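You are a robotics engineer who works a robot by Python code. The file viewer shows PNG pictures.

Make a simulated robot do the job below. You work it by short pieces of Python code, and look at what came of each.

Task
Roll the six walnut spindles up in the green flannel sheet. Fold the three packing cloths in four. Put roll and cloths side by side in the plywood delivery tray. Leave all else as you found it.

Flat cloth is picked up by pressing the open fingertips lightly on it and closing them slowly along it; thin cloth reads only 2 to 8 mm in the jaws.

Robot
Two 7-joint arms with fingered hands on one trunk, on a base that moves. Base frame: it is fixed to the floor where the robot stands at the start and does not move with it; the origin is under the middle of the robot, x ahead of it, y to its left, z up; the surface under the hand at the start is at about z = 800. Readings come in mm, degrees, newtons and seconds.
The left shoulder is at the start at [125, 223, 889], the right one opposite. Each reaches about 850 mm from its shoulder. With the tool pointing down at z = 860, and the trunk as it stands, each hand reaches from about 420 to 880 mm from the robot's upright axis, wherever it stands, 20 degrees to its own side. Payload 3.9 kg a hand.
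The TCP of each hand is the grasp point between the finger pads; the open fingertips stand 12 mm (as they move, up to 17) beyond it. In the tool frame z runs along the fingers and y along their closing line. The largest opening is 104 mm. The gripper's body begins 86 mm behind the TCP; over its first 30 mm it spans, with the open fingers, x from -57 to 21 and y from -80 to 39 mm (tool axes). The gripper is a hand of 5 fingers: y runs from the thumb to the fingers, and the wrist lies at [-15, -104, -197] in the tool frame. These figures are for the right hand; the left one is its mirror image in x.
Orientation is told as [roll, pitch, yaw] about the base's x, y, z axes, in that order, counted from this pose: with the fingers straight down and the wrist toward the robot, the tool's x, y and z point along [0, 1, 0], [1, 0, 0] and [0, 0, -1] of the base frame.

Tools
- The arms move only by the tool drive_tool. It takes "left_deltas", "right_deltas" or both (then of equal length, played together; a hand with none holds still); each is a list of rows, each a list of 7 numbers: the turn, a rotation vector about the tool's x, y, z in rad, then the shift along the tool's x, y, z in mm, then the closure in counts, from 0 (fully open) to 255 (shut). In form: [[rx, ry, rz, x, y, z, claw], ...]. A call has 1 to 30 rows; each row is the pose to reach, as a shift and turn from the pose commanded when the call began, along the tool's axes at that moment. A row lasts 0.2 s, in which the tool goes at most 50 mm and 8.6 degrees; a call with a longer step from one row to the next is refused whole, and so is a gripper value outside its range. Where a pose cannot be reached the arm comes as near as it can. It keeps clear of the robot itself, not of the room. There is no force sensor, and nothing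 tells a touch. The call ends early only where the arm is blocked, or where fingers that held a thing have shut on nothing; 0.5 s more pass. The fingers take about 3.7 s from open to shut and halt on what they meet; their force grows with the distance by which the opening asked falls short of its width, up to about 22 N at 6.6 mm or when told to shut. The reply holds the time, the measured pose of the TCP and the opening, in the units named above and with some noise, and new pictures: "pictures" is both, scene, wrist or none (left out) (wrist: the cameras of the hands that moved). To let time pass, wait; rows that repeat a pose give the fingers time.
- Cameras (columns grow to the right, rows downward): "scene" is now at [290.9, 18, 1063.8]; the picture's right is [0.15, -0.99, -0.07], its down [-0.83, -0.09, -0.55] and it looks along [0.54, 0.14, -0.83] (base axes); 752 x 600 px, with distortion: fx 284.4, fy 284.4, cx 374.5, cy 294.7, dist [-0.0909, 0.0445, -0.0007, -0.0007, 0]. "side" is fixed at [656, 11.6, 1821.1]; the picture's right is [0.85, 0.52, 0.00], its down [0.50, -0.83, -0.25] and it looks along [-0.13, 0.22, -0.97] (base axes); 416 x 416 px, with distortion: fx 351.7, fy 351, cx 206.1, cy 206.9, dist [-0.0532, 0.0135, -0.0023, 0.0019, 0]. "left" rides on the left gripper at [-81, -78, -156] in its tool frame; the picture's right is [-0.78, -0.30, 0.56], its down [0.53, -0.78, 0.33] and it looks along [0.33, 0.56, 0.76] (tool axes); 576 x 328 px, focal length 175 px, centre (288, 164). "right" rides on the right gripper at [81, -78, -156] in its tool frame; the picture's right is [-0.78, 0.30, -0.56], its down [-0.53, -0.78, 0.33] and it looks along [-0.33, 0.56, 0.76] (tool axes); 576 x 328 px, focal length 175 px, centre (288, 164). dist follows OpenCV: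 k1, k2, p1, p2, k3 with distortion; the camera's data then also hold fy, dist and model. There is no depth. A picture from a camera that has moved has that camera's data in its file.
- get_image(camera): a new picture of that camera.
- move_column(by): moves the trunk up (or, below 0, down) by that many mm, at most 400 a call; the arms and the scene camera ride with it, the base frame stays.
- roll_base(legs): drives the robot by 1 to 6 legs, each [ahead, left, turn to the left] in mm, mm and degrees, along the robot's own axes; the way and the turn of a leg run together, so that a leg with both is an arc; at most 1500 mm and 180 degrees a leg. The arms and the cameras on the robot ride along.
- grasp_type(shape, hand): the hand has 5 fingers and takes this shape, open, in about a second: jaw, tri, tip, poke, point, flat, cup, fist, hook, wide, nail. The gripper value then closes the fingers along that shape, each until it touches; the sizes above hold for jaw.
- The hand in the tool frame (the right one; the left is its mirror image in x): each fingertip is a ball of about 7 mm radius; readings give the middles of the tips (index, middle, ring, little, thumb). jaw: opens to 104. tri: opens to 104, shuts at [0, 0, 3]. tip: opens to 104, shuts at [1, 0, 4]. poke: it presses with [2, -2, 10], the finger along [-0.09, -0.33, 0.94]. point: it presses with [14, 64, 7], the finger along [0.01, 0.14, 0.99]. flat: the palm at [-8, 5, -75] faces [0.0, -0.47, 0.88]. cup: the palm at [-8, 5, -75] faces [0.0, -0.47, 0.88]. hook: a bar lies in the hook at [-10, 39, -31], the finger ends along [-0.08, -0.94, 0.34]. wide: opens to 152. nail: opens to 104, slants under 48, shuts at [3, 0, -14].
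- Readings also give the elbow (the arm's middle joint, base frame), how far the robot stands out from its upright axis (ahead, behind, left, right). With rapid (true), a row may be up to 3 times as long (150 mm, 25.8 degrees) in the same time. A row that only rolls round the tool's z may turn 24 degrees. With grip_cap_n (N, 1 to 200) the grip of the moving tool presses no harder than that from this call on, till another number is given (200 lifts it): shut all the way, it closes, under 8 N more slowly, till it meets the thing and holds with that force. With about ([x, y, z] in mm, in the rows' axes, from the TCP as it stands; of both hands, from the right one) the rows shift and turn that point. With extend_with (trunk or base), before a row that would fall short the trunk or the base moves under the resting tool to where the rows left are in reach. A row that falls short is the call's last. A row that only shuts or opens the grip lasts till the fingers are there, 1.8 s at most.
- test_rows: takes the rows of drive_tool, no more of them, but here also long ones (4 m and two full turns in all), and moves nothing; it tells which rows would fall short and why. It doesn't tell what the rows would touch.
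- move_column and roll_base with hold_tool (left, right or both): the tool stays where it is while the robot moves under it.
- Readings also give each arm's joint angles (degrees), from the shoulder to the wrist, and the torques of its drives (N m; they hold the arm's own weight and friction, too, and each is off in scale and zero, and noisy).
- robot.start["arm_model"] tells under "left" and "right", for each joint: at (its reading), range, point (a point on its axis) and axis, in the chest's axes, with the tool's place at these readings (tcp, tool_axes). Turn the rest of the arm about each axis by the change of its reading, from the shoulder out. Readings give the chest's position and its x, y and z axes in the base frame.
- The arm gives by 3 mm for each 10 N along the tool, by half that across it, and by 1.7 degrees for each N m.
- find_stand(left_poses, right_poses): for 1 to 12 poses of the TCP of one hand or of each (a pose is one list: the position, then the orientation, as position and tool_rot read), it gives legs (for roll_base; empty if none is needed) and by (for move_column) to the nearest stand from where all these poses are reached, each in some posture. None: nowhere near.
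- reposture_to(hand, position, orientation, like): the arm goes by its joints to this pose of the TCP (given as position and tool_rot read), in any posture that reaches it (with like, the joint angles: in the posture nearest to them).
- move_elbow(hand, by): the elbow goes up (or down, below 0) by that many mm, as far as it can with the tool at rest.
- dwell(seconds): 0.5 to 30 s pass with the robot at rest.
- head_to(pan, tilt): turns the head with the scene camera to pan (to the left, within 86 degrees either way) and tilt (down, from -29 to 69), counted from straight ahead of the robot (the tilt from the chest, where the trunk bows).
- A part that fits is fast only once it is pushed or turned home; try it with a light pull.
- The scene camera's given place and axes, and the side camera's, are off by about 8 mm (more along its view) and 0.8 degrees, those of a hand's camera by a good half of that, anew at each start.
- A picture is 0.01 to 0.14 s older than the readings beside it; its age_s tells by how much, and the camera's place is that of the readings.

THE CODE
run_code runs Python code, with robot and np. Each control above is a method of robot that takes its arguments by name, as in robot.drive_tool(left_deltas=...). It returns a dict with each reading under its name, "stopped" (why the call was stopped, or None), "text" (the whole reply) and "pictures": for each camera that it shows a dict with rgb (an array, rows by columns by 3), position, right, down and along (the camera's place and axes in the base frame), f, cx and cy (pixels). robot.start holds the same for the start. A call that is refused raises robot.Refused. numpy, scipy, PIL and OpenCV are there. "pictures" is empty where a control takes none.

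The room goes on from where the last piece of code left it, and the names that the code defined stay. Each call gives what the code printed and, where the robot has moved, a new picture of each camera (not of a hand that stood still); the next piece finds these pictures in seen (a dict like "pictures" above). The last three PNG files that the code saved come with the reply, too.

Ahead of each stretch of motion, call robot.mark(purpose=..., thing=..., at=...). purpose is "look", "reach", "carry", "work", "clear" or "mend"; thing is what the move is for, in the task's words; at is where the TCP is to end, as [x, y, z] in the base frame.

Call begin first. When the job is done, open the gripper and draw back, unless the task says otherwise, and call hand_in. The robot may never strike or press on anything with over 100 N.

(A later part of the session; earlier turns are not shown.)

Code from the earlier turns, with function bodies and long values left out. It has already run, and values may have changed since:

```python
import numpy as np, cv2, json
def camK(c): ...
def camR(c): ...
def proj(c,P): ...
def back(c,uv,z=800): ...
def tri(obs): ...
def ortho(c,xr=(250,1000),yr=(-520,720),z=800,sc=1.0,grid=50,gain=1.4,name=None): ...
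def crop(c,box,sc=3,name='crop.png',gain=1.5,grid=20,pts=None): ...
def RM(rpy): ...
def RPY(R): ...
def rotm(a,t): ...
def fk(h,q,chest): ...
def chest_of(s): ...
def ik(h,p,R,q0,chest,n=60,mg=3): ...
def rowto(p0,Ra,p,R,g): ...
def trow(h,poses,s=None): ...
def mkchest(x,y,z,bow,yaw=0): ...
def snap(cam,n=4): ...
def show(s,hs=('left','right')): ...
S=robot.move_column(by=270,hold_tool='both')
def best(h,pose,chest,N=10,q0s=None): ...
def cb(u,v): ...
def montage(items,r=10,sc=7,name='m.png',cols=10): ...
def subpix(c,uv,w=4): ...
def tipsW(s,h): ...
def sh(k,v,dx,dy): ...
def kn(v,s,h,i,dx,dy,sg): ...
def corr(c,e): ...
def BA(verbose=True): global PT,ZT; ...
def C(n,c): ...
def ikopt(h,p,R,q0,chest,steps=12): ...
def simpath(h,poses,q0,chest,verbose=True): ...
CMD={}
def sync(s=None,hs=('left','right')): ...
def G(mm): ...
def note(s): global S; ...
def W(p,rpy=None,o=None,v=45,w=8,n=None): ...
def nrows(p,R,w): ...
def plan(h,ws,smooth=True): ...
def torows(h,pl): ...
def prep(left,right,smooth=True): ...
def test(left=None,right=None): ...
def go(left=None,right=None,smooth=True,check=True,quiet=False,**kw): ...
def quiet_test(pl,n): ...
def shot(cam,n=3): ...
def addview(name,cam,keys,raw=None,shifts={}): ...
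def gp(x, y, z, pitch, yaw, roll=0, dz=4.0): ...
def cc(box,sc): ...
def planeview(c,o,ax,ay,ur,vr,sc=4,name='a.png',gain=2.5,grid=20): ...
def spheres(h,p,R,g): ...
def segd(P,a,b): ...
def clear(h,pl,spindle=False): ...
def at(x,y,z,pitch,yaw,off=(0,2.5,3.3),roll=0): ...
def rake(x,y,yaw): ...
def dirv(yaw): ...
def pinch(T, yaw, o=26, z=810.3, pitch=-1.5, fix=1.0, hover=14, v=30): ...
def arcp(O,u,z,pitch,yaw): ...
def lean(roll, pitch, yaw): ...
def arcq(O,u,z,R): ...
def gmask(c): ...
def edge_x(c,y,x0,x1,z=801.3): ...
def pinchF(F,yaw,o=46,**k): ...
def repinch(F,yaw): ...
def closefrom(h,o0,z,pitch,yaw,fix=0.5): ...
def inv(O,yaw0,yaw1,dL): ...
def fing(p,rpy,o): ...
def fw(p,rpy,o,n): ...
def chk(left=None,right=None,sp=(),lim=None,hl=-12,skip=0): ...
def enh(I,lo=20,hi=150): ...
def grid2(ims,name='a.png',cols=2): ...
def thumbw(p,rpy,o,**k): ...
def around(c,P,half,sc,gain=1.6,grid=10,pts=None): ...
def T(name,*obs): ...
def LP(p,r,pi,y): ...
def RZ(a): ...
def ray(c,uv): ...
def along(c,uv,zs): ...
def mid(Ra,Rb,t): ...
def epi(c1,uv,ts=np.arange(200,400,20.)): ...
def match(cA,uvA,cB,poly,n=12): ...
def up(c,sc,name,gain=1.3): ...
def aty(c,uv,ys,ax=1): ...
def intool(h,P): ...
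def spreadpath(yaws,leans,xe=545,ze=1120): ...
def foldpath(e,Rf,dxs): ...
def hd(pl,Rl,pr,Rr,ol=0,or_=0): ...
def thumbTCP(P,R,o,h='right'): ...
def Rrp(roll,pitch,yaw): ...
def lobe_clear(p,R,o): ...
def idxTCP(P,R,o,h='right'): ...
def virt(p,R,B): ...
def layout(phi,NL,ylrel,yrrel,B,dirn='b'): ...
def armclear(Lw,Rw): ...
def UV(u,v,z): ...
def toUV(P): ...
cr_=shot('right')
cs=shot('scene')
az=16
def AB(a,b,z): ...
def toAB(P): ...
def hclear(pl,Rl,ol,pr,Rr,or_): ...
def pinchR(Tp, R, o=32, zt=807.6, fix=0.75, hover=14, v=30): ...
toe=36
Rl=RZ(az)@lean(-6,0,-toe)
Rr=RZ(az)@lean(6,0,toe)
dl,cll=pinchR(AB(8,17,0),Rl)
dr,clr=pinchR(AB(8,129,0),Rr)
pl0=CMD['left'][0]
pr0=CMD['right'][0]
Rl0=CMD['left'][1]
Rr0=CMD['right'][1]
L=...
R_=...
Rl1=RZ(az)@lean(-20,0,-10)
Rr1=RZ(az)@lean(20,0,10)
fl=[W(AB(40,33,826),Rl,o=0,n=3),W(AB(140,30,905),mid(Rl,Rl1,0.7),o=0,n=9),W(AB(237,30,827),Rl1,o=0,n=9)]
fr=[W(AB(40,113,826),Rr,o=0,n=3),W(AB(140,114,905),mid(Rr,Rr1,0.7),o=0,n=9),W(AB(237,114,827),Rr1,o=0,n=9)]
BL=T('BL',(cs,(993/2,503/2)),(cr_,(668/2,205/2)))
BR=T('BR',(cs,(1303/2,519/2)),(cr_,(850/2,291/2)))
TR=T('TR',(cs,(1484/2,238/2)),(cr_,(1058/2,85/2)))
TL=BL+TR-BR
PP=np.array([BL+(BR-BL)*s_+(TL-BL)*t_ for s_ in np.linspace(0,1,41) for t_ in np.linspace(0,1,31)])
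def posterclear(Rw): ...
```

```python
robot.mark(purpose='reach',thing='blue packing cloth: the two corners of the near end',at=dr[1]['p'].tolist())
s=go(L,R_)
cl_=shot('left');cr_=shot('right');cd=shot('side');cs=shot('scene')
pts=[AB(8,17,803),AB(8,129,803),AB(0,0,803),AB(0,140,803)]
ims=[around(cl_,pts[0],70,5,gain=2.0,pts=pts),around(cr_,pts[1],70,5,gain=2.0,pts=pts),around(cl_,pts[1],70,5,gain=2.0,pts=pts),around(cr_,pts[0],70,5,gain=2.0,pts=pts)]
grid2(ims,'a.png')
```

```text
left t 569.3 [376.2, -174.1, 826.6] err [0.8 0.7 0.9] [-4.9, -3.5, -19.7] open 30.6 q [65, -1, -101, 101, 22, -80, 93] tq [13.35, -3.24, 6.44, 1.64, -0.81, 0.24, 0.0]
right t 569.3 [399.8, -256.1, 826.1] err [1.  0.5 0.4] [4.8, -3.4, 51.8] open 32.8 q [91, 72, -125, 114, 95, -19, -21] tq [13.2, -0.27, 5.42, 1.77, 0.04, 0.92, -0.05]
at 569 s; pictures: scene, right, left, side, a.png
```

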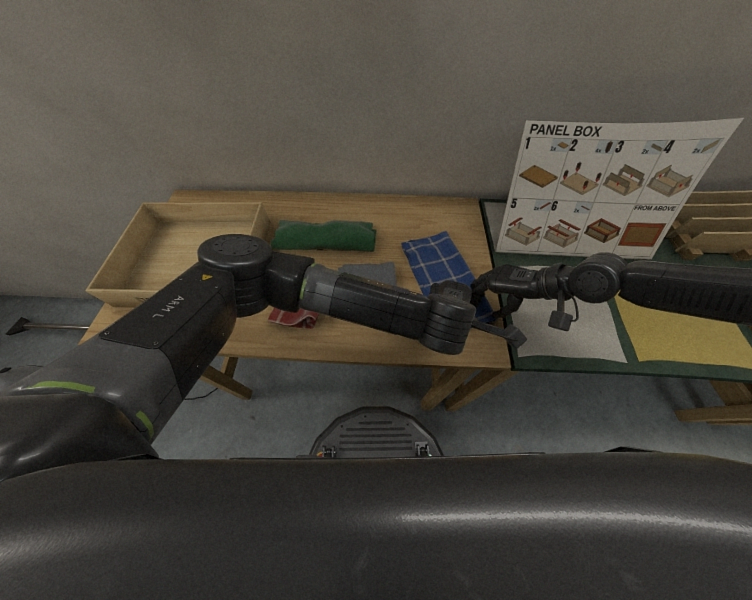

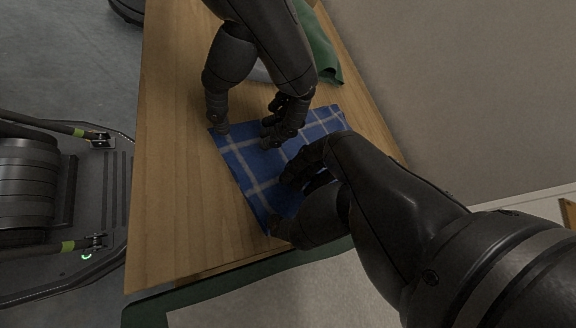

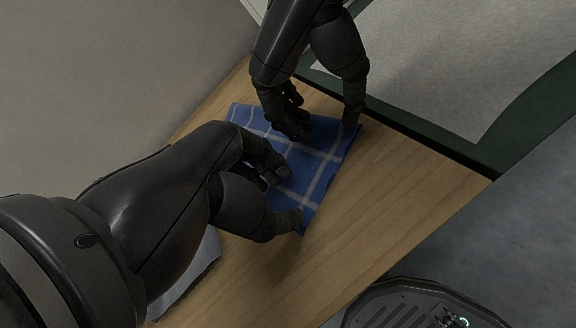

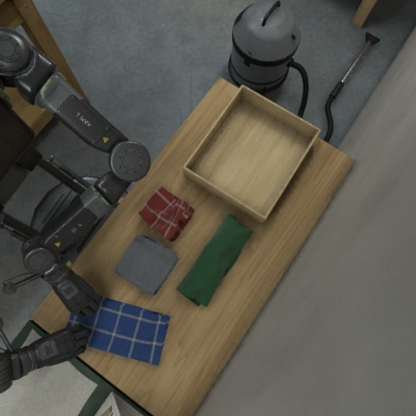

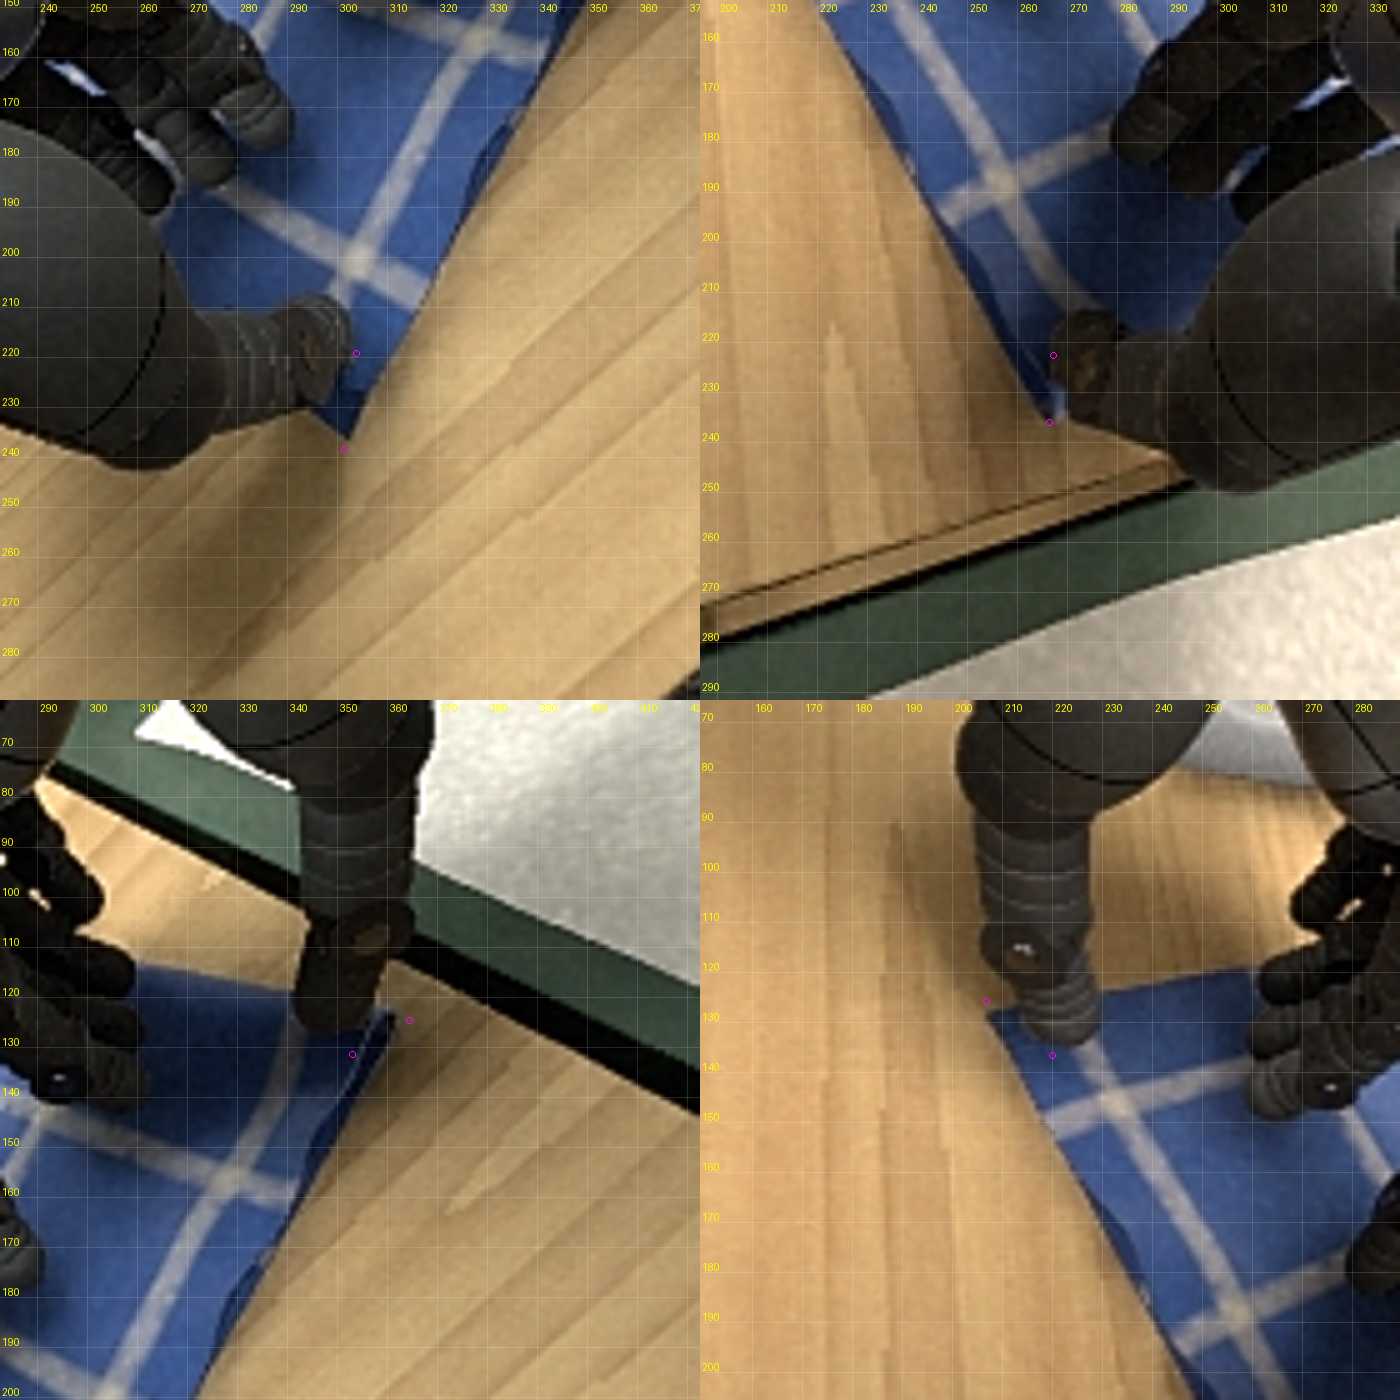

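```python
dl,cll=pinchR(AB(8,16,0),Rl);dr,clr=pinchR(AB(10,128,0),Rr)
s=go([dl[1]],[dr[1]])
s=go(cll,clr,smooth=False,grip_cap_n=200)
cl_=shot('left');cr_=shot('right')
pts=[CMD['left'][0],CMD['right'][0]]
ims=[around(cl_,pts[0],70,5,gain=2.2),around(cr_,pts[1],70,5,gain=2.2),around(cl_,pts[1],70,5,gain=2.2),around(cr_,pts[0],70,5,gain=2.2)]
grid2(ims,'a.png');print(S['left_fingertips'],S['right_fingertips'])
```

```text
left t 570.5 [375.4, -174.0, 815.0] err [ 0.3 -0.1  3.3] [-5.0, -3.5, -19.8] open 32.2 q [64, -1, -102, 100, 20, -78, 93] tq [12.31, -3.1, 5.3, 1.18, -0.66, 0.16, 0.0]
right t 570.5 [400.9, -255.0, 815.0] err [0.4 0.1 3.3] [4.7, -3.3, 51.8] open 33.5 q [85, 71, -121, 112, 94, -18, -21] tq [12.14, -0.12, 3.92, 0.62, -0.29, 0.58, -0.12]
left t 572.7 [384.2, -175.9, 814.2] err [0.9 0.9 2.5] [-5.0, -3.5, -19.7] open 0.0 q [64, -1, -102, 98, 20, -77, 92] tq [12.33, -2.82, 5.36, 1.36, -0.56, 0.13, -0.01]
right t 572.7 [407.0, -247.3, 814.3] err [1.1 0.9 2.6] [4.6, -3.6, 51.9] open 0.0 q [85, 69, -121, 112, 92, -18, -19] tq [11.2, 0.77, 3.71, 0.88, -0.11, 0.36, -0.12]
[[-5.8, 3.6, 4.3], [11.0, 1.1, 2.7], [27.7, 0.4, 0.2], [42.3, 1.3, -12.3], [0.1, -7.1, 3.4]] [[6.2, 3.6, 4.3], [-11.2, 0.7, 4.1], [-27.9, 0.5, 0.7], [-43.6, 2.1, -12.2], [0.0, -4.3, 4.2]]
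at 573 s; pictures: scene, right, left, side, a.png
```

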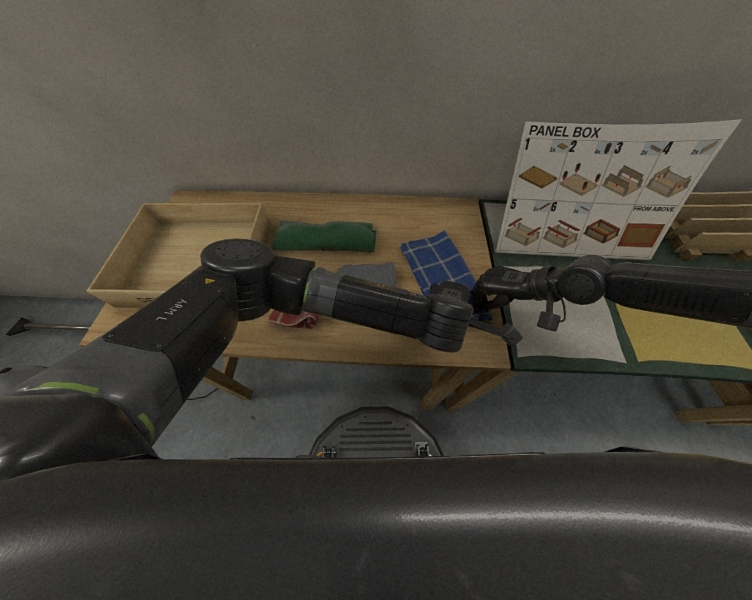

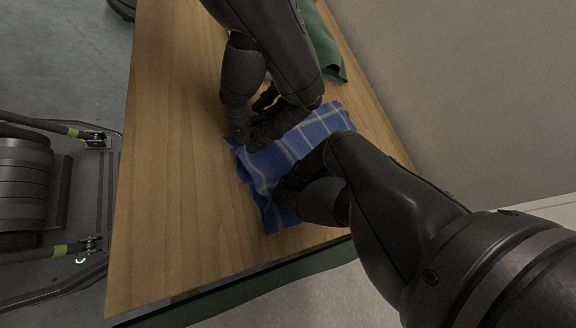

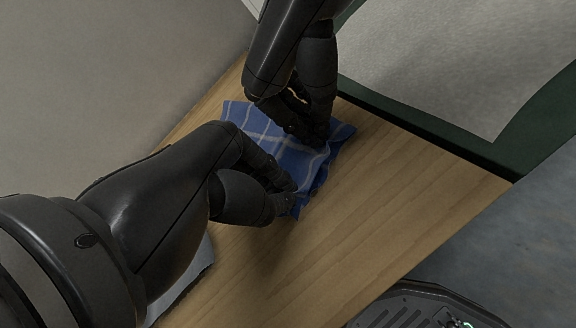

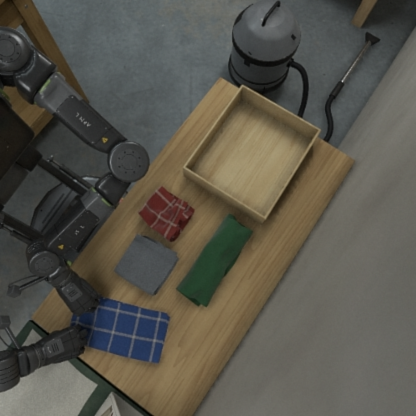

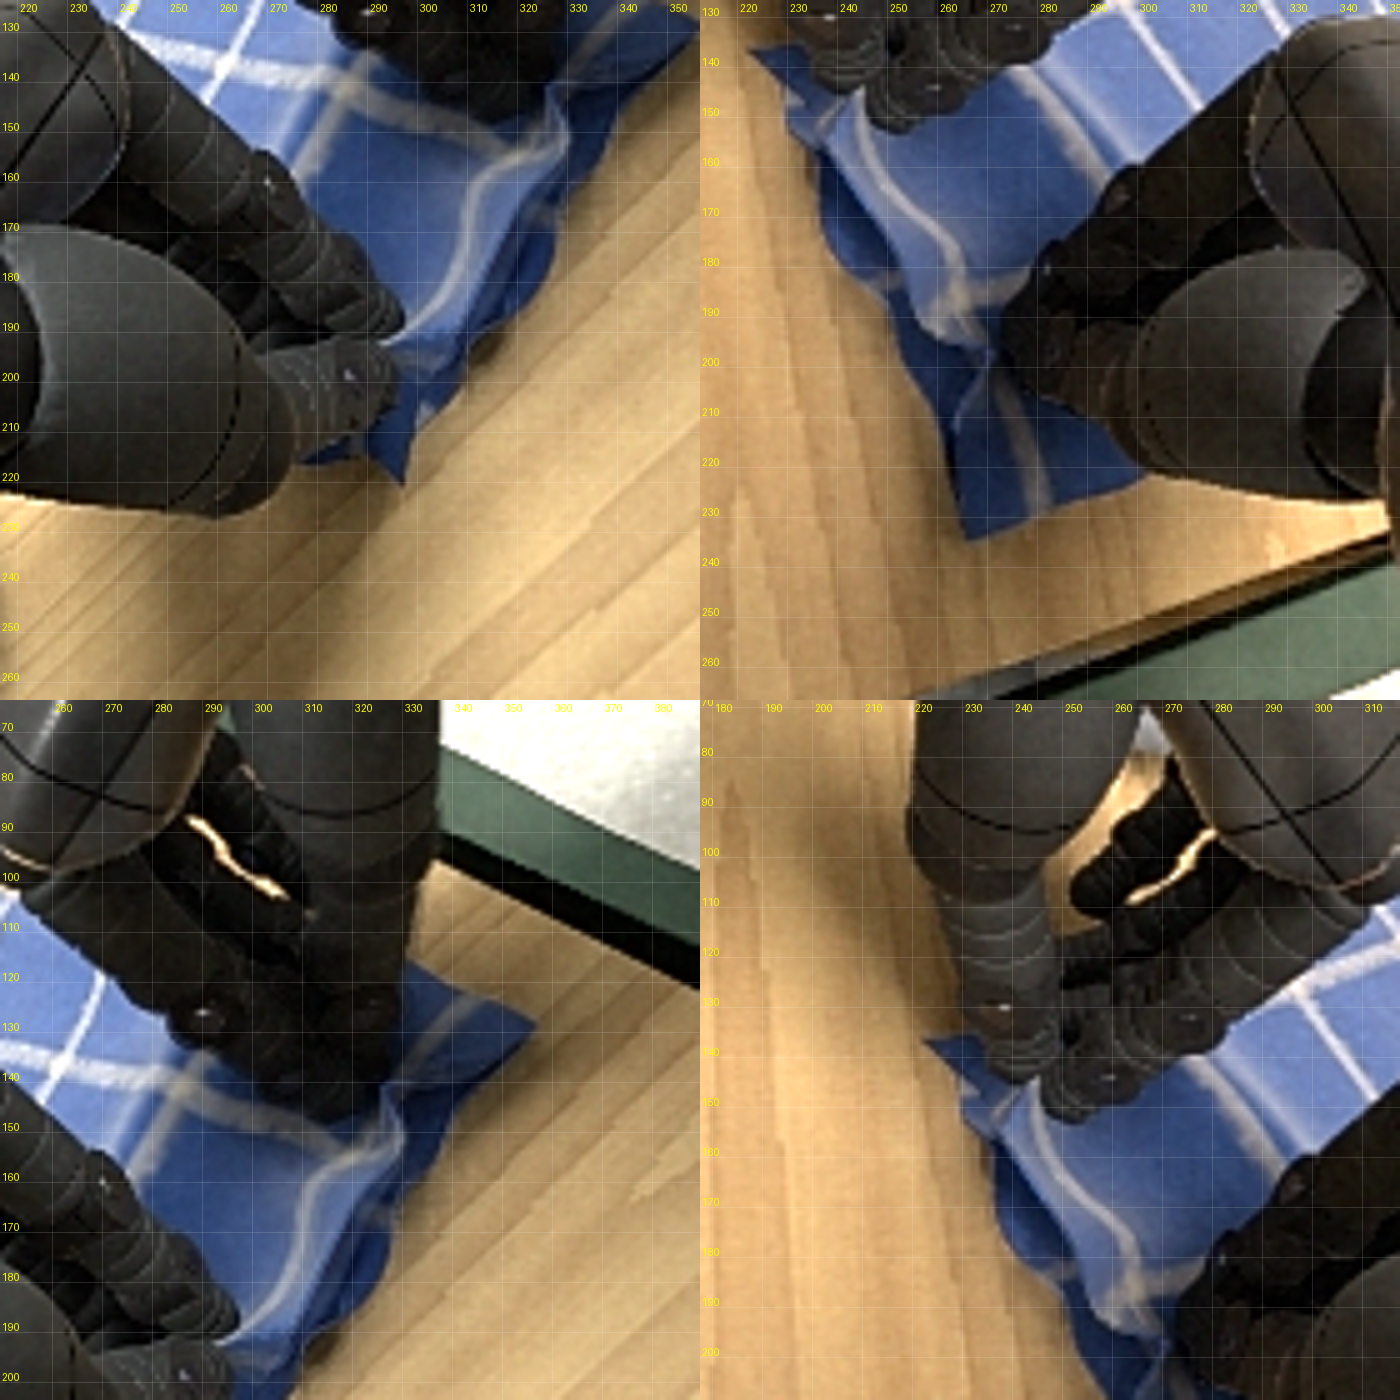

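```python
robot.mark(purpose='work',thing='blue packing cloth: second fold',at=AB(237,114,827).tolist())
s=go([W(AB(44,34,834),Rl,o=0,n=4)],[W(AB(44,111,834),Rr,o=0,n=4)])
cl_=shot('left');cr_=shot('right')
pts=[CMD['left'][0],CMD['right'][0]]
ims=[around(cl_,pts[0],70,5,gain=2.4),around(cr_,pts[1],70,5,gain=2.4),around(cl_,pts[1],70,5,gain=2.4),around(cr_,pts[0],70,5,gain=2.4)]
grid2(ims,'a.png');print(S['left_fingertips'],S['right_fingertips'])
```

```text
left t 575.1 [393.1, -173.2, 834.5] err [0.4 0.4 0.5] [-4.9, -3.5, -19.7] open 0.0 q [67, 0, -100, 100, 23, -78, 91] tq [13.77, -2.48, 6.48, 1.83, -0.82, 0.17, 0.02]
right t 575.1 [414.7, -247.8, 834.4] err [ 0.8 -0.2  0.4] [4.8, -3.4, 51.8] open 0.0 q [87, 70, -119, 113, 94, -22, -19] tq [14.05, 0.35, 5.58, 1.36, 0.04, 0.98, -0.1]
[[-7.1, 5.2, 4.7], [10.9, 1.1, 3.5], [27.7, 0.4, 0.2], [42.3, 1.3, -12.3], [-1.4, -3.7, 2.0]] [[7.5, 4.0, 5.9], [-11.2, 1.4, 2.6], [-28.0, 3.7, 0.7], [-42.6, 4.8, -11.2], [-0.5, -4.1, 2.1]]
at 577 s; pictures: scene, right, left, side, a.png
```

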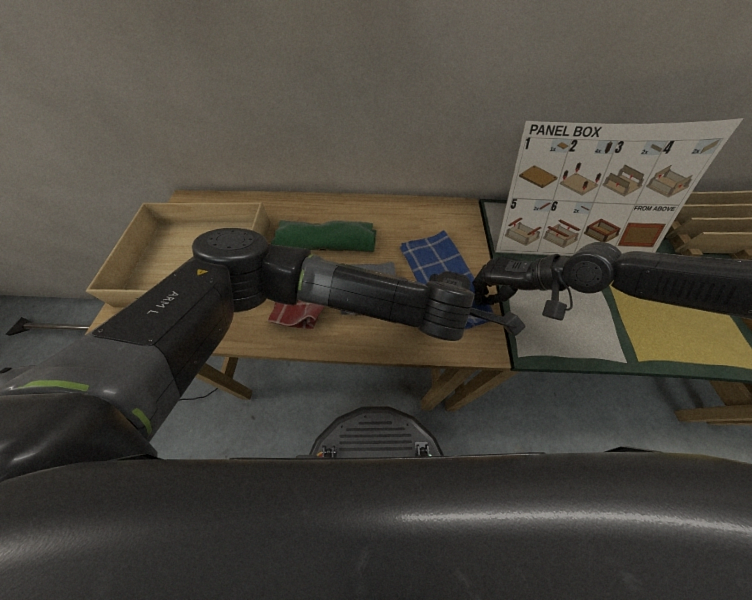

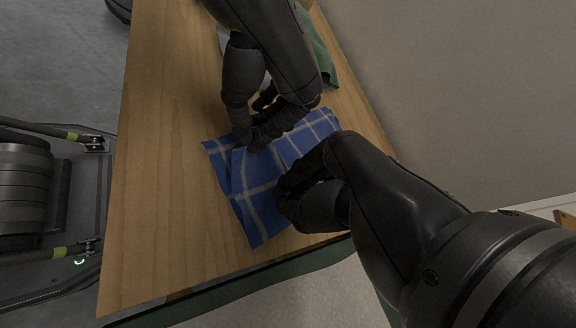

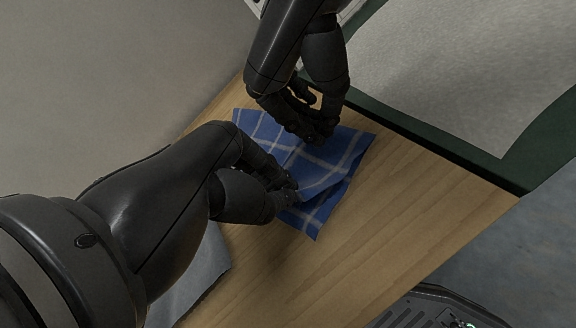

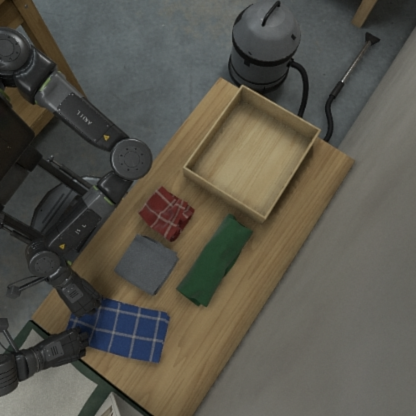

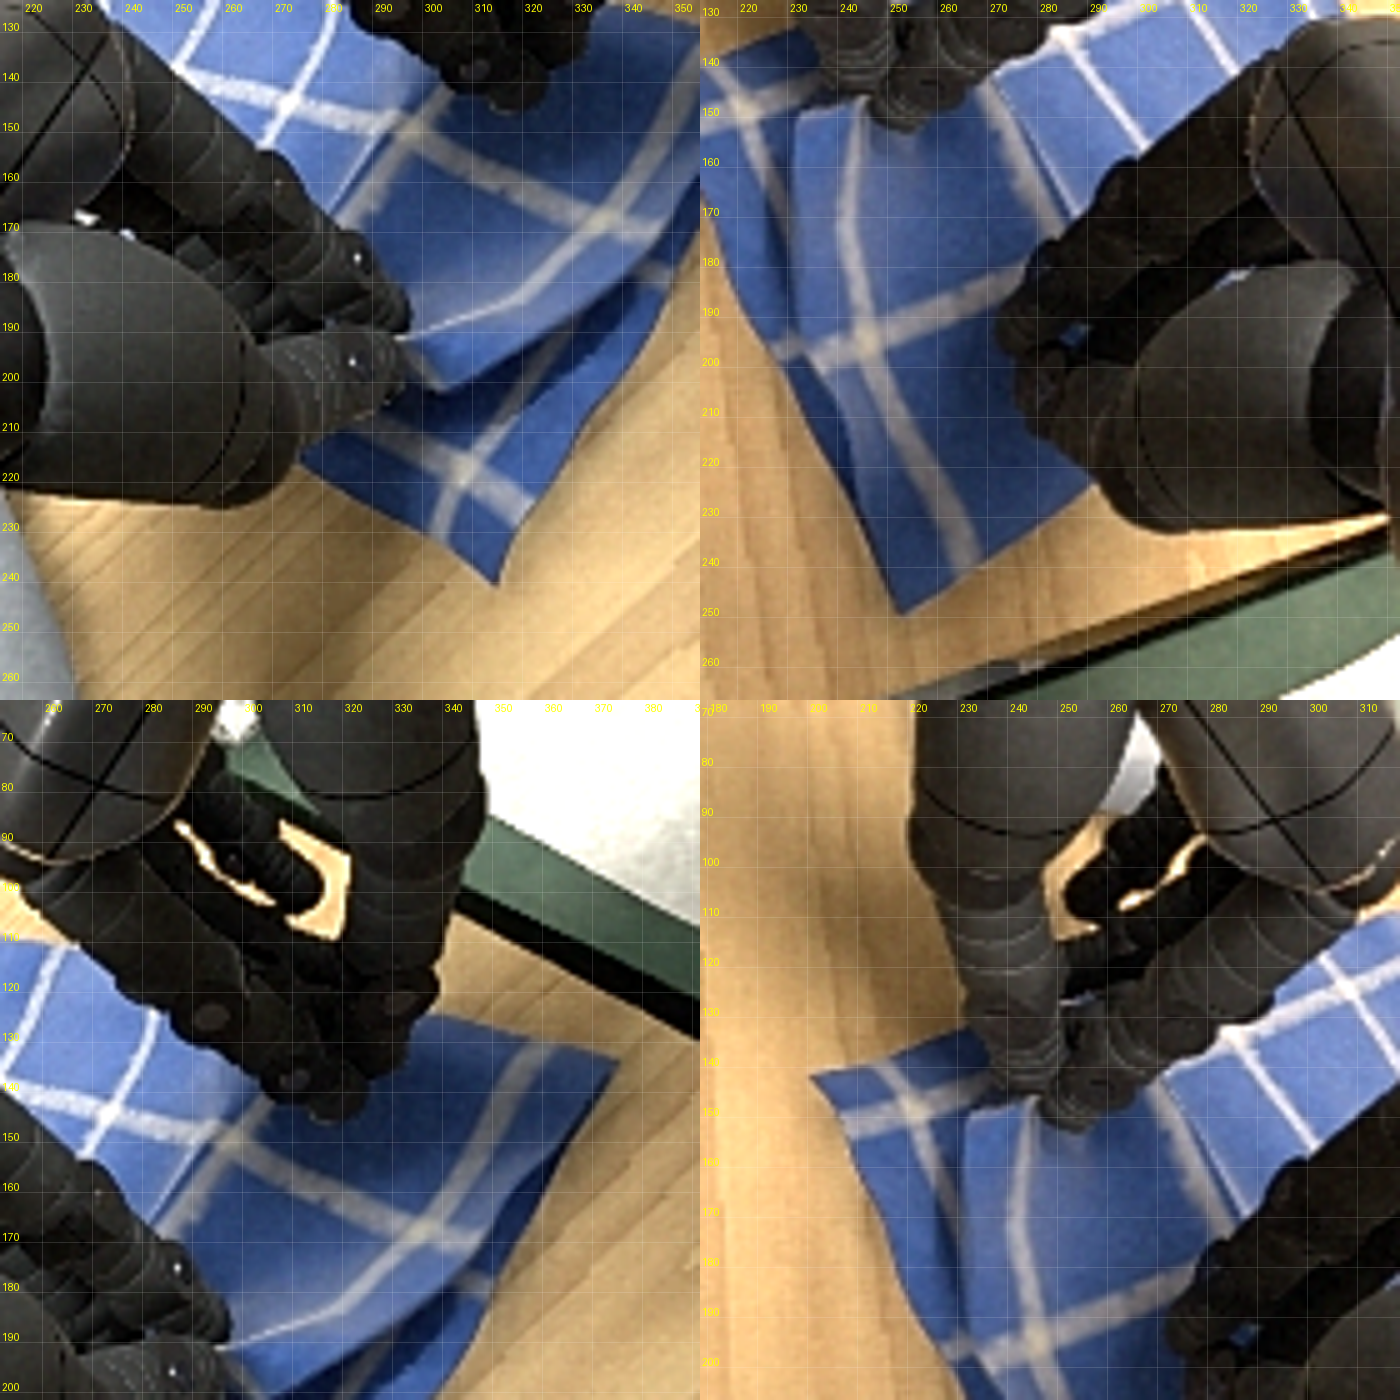

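```python
Rlp=RM([0,-0.6,az-3]);Rrp=RZ(az)@lean(6,0,26)
dl,cll=pinchR(AB(9,26,0),Rlp,o=38,zt=809.0,fix=0.8)
print(dl[1]['p'],toAB(dl[1]['p']))
L=[W(AB(27,28,820),Rl,o=0,n=3),W(AB(22,25,820),Rl,o=24,n=4),W(AB(26,25,830),mid(Rl,Rlp,0.25),o=34,n=2),W(dl[0]['p']+[0,0,3],Rlp,o=38,n=5)]
R_=[W(AB(42,122,840),Rr,o=12,n=3),W(AB(38,150,848),Rr,o=30,n=4),W(AB(36,166,850),Rr,o=38,n=2),W(AB(34,180,850),RZ(az)@lean(8,0,32),o=38,n=5)]
print(chk(L,R_));print(armclear(L,R_));print(posterclear(R_))
```

```text
[ 382.6097683  -169.55755203  811.97735424] [[ 35.4  27.4 812. ]]
left {'tray': (384.7, 1), 'wall': (364.0, 1), 'table': (7.9, 3)}
right {'tray': (504.7, 1), 'wall': (299.7, 14), 'table': (23.0, 1)}
hands 13 
14 rows: every row is in reach
True
([101, 105, 110, 117, 125, 133, 141, 140, 139, 130, 119, 108, 98, 89], {'left': [71, -14, -105, 87, 38, -99, 119], 'right': [36, 77, -56, 106, 102, -39, -35]})
[131, 130, 128, 125, 122, 119, 116, 113, 110, 109, 108, 107, 107, 106]
at 580 s; pictures: scene, side
```

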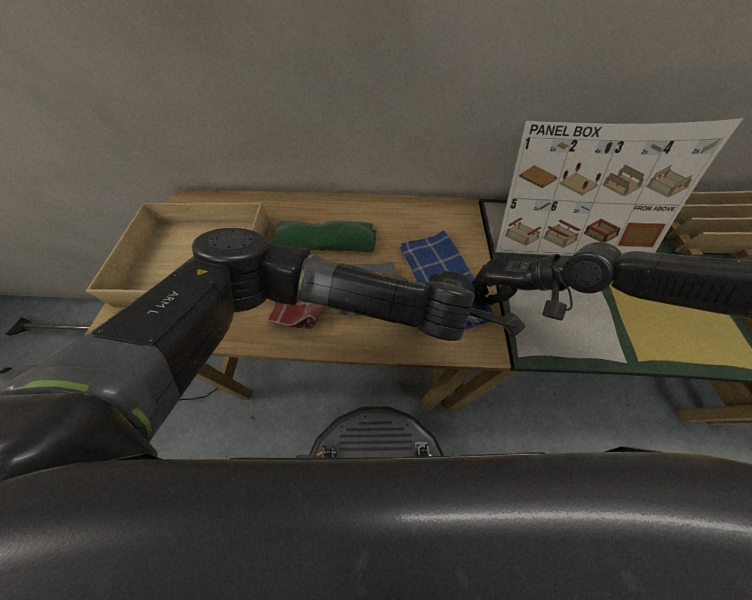

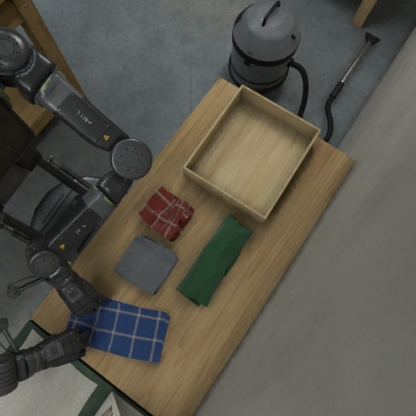

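```python
robot.mark(purpose='mend',thing='blue packing cloth: lay the corner back and pinch both layers anew',at=dl[1]['p'].tolist())
s=go(L,R_)
cl_=shot('left');cr_=shot('right')
pts=[AB(9,26,803),AB(10,120,803),AB(0,0,803),AB(0,140,803)]
ims=[around(cl_,pts[0],70,5,gain=2.0,pts=pts),around(cr_,pts[1],70,5,gain=2.0,pts=pts),around(cl_,pts[1],70,5,gain=2.0,pts=pts),around(cr_,pts[0],70,5,gain=2.0,pts=pts)]
grid2(ims,'a.png')
```

```text
left t 584.1 [383.1, -168.8, 829.1] err [0.5 0.8 0.1] [0.2, -0.7, 13.1] open 39.1 q [53, -12, -89, 87, 15, -108, 102] tq [12.86, -6.25, 5.2, 2.57, -0.72, 0.02, -0.01]
right t 584.1 [423.5, -316.5, 850.2] err [0.2 0.2 0.2] [6.7, -4.4, 47.7] open 38.7 q [84, 78, -112, 106, 115, -28, -41] tq [13.38, 1.6, 6.13, 1.46, 0.13, 0.76, -0.03]
at 584 s; pictures: scene, right, left, side, a.png
```

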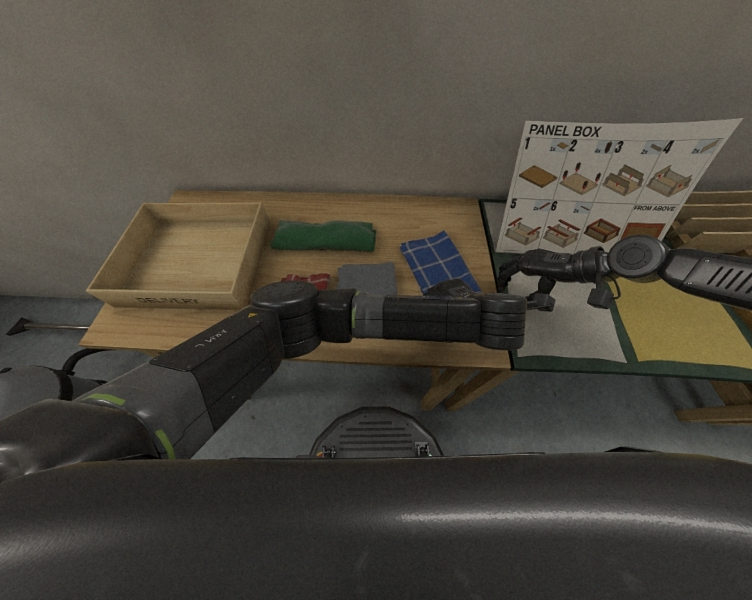

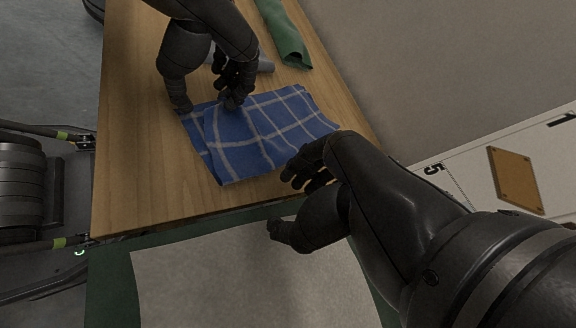

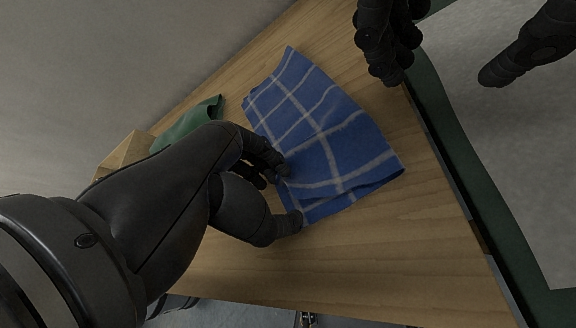

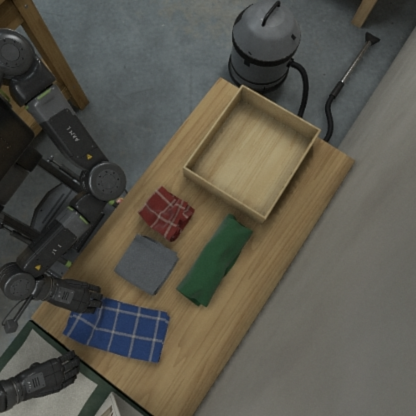

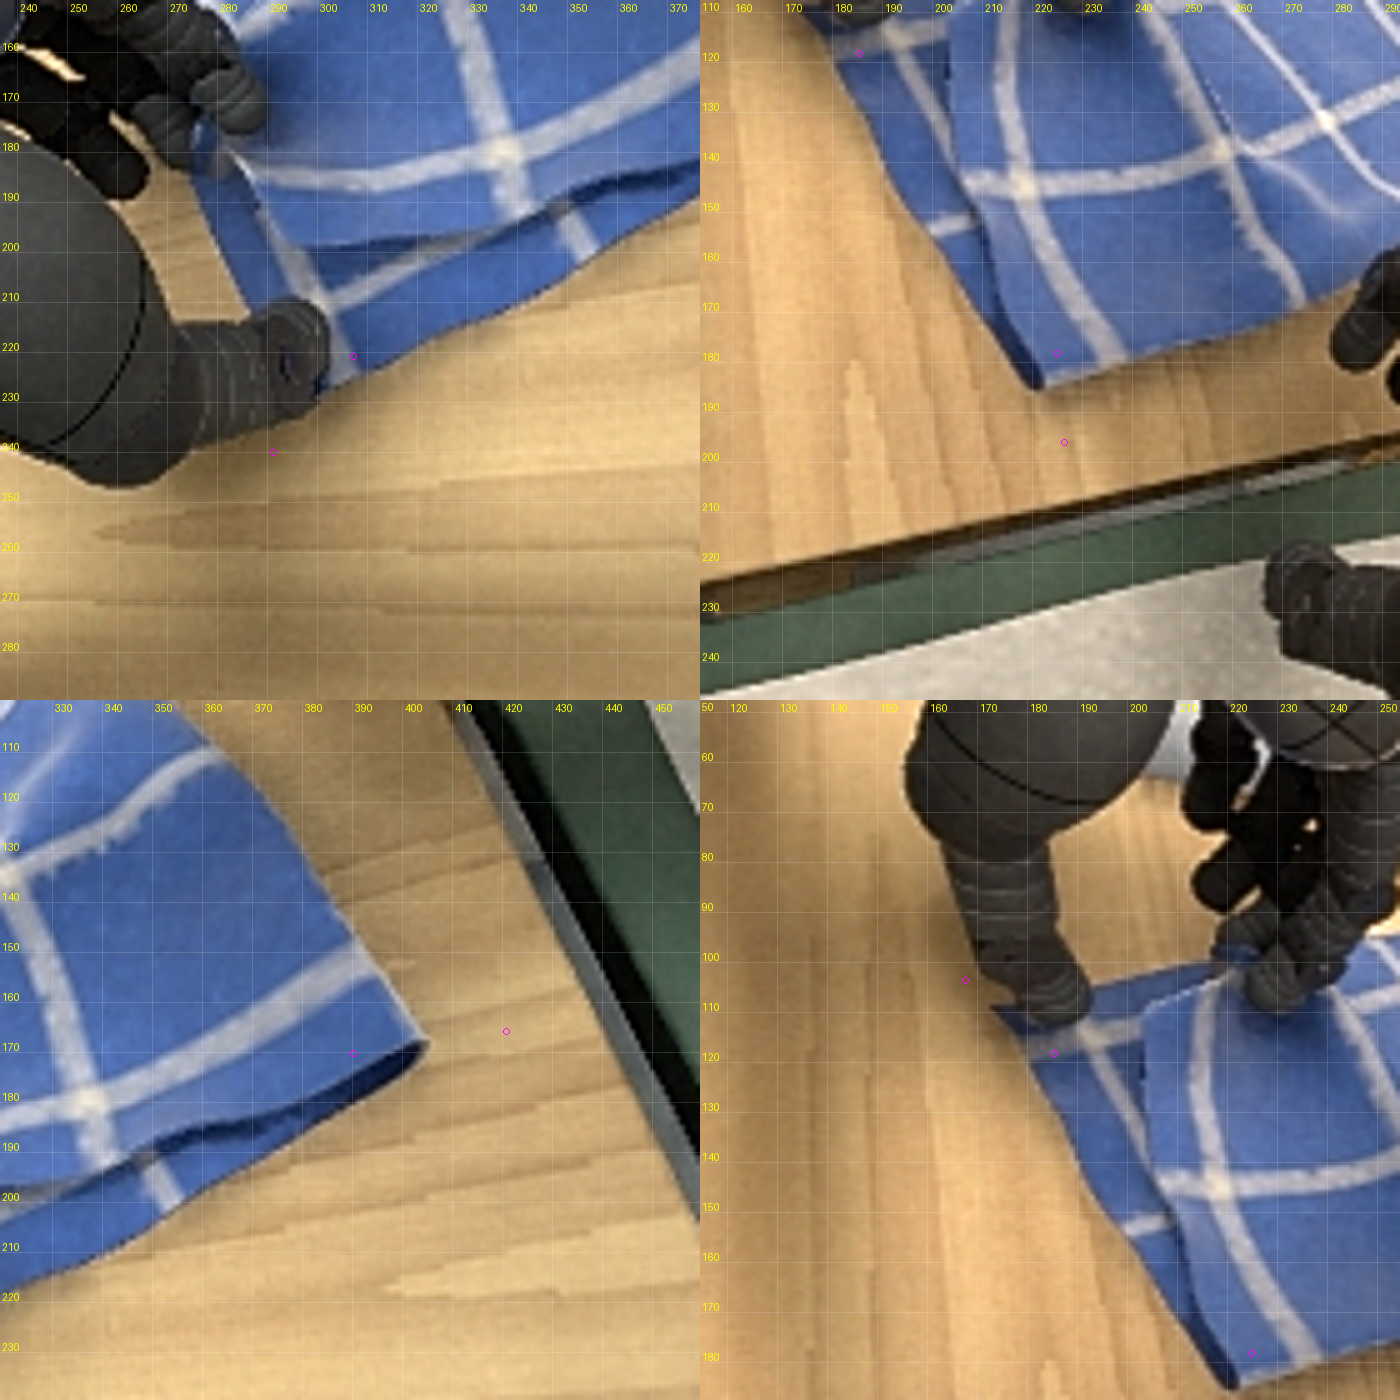

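```python
cl_=shot('left',6);cr_=shot('right',6);cd=shot('side',6)
tp=tipsW(S,'left');print(toAB(tp),S['left_fingertips'])
ims=[around(cl_,tp[1],30,12,gain=2.6,pts=tp),around(cr_,tp[1],30,12,gain=2.6,pts=tp),ortho(cd,xr=(300,660),yr=(-380,-20),z=803,sc=2,gain=1.7),ortho(cr_,xr=(300,660),yr=(-380,-20),z=803,sc=2,gain=1.7)]
grid2(ims,'a.png')
```

```text
[[ 6.150e+01  3.430e+01  8.258e+02]
 [ 6.280e+01  1.800e+01  8.253e+02]
 [ 6.470e+01  5.000e-01  8.300e+02]
 [ 6.630e+01 -1.440e+01  8.415e+02]
 [ 1.020e+01  2.440e+01  8.260e+02]] [[-6.2, 25.7, 3.6], [10.1, 26.2, 4.2], [27.7, 27.2, -0.5], [42.7, 28.2, -11.9], [1.1, -26.0, 2.8]]
at 584 s; pictures: a.png
```

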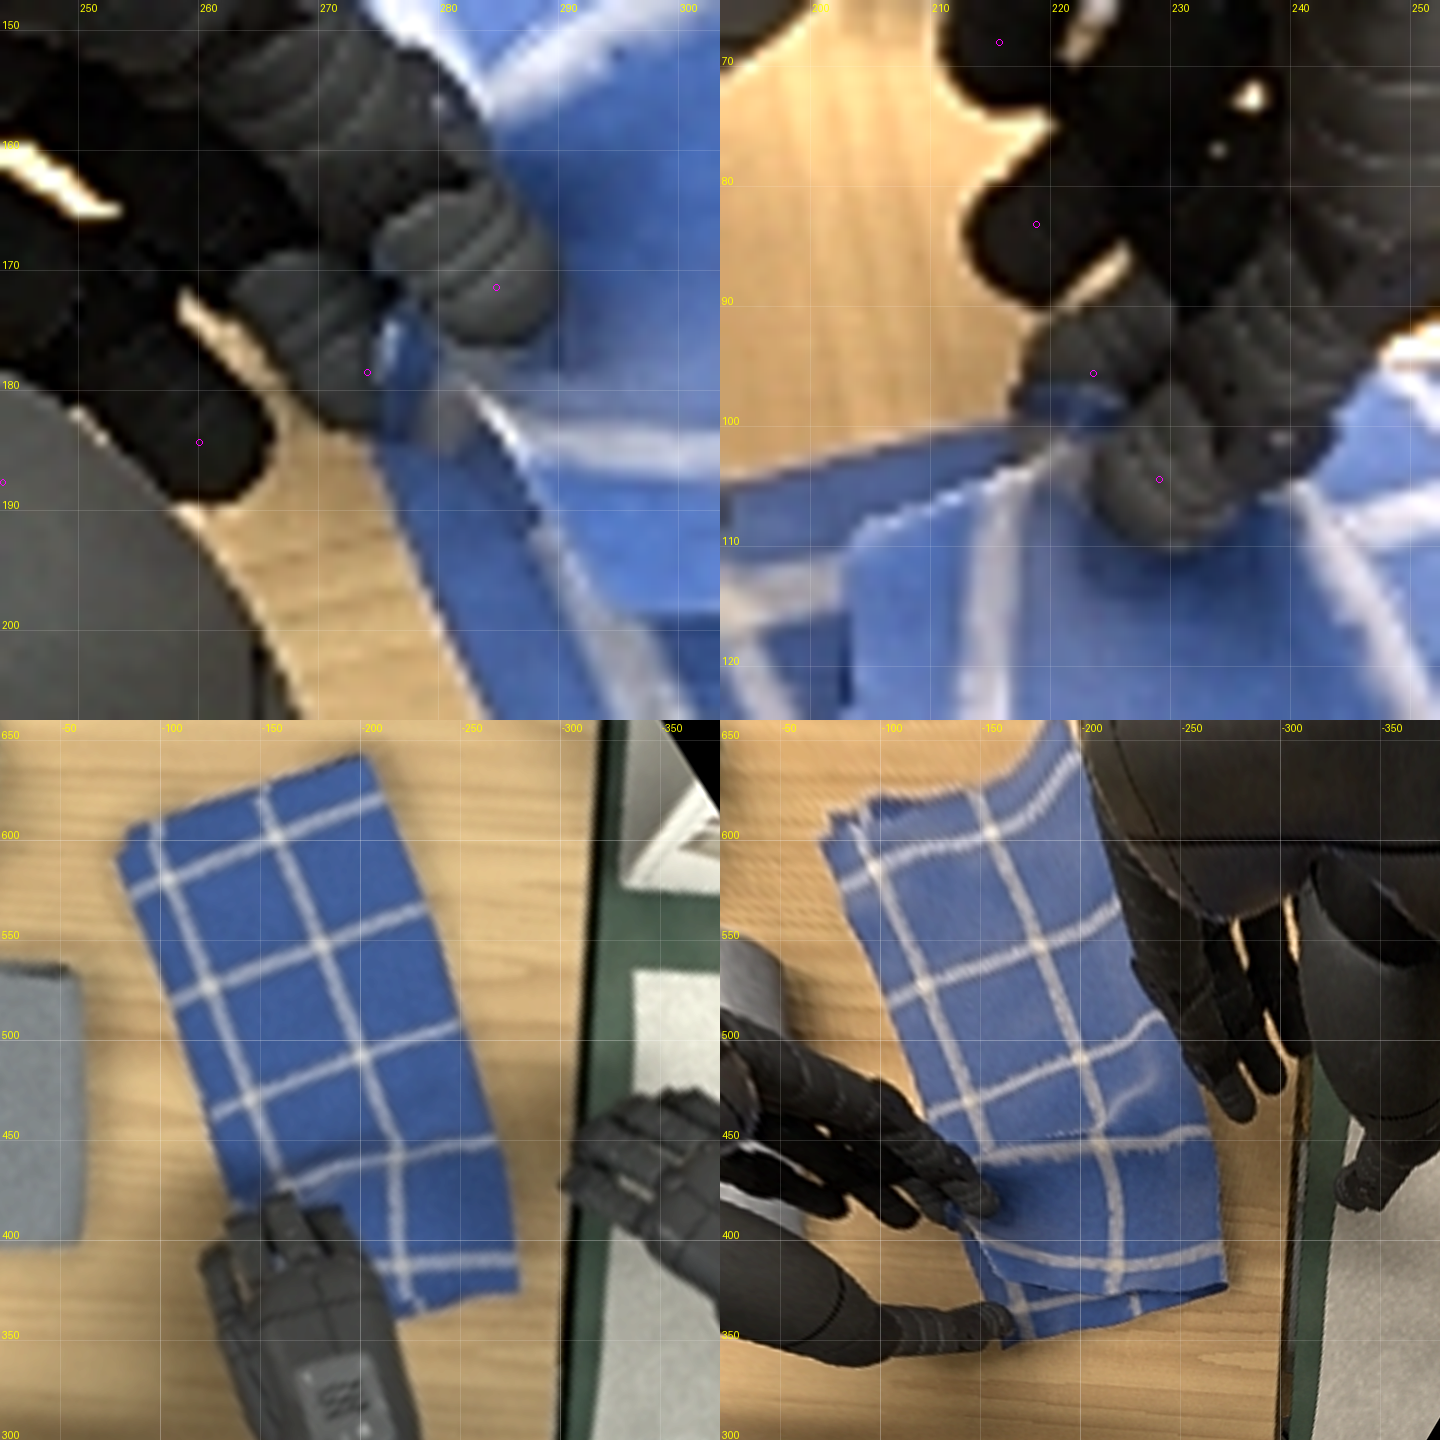

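```python
L=[W(AB(-2,24,826),Rlp,o=46,n=6)]
print(chk(L,None))
s=go(L,None)
cl_=shot('left');cr_=shot('right');tp=tipsW(S,'left');print(toAB(tp))
ims=[around(cl_,tp[1],60,6,gain=2.2),around(cr_,tp[1],60,6,gain=2.2)]
grid2(ims,'a.png')
```

```text
left {'tray': (398.7, 1), 'wall': (371.8, 1), 'table': (14.6, 6)}
hands 10 
6 rows: every row is in reach
True
left t 585.8 [346.0, -176.0, 826.7] err [0.3 0.6 0.7] [0.1, -0.7, 12.9] open 46.4 q [50, -14, -91, 90, 13, -112, 104] tq [11.04, -6.86, 4.97, 2.59, -0.73, -0.13, 0.04]
[[ 27.8  31.4 823.4]
 [ 28.8  14.3 823.4]
 [ 29.6  -2.8 827.9]
 [ 32.5 -17.3 838.9]
 [-32.2  22.1 824.1]]
at 586 s; pictures: scene, left, side, a.png
```

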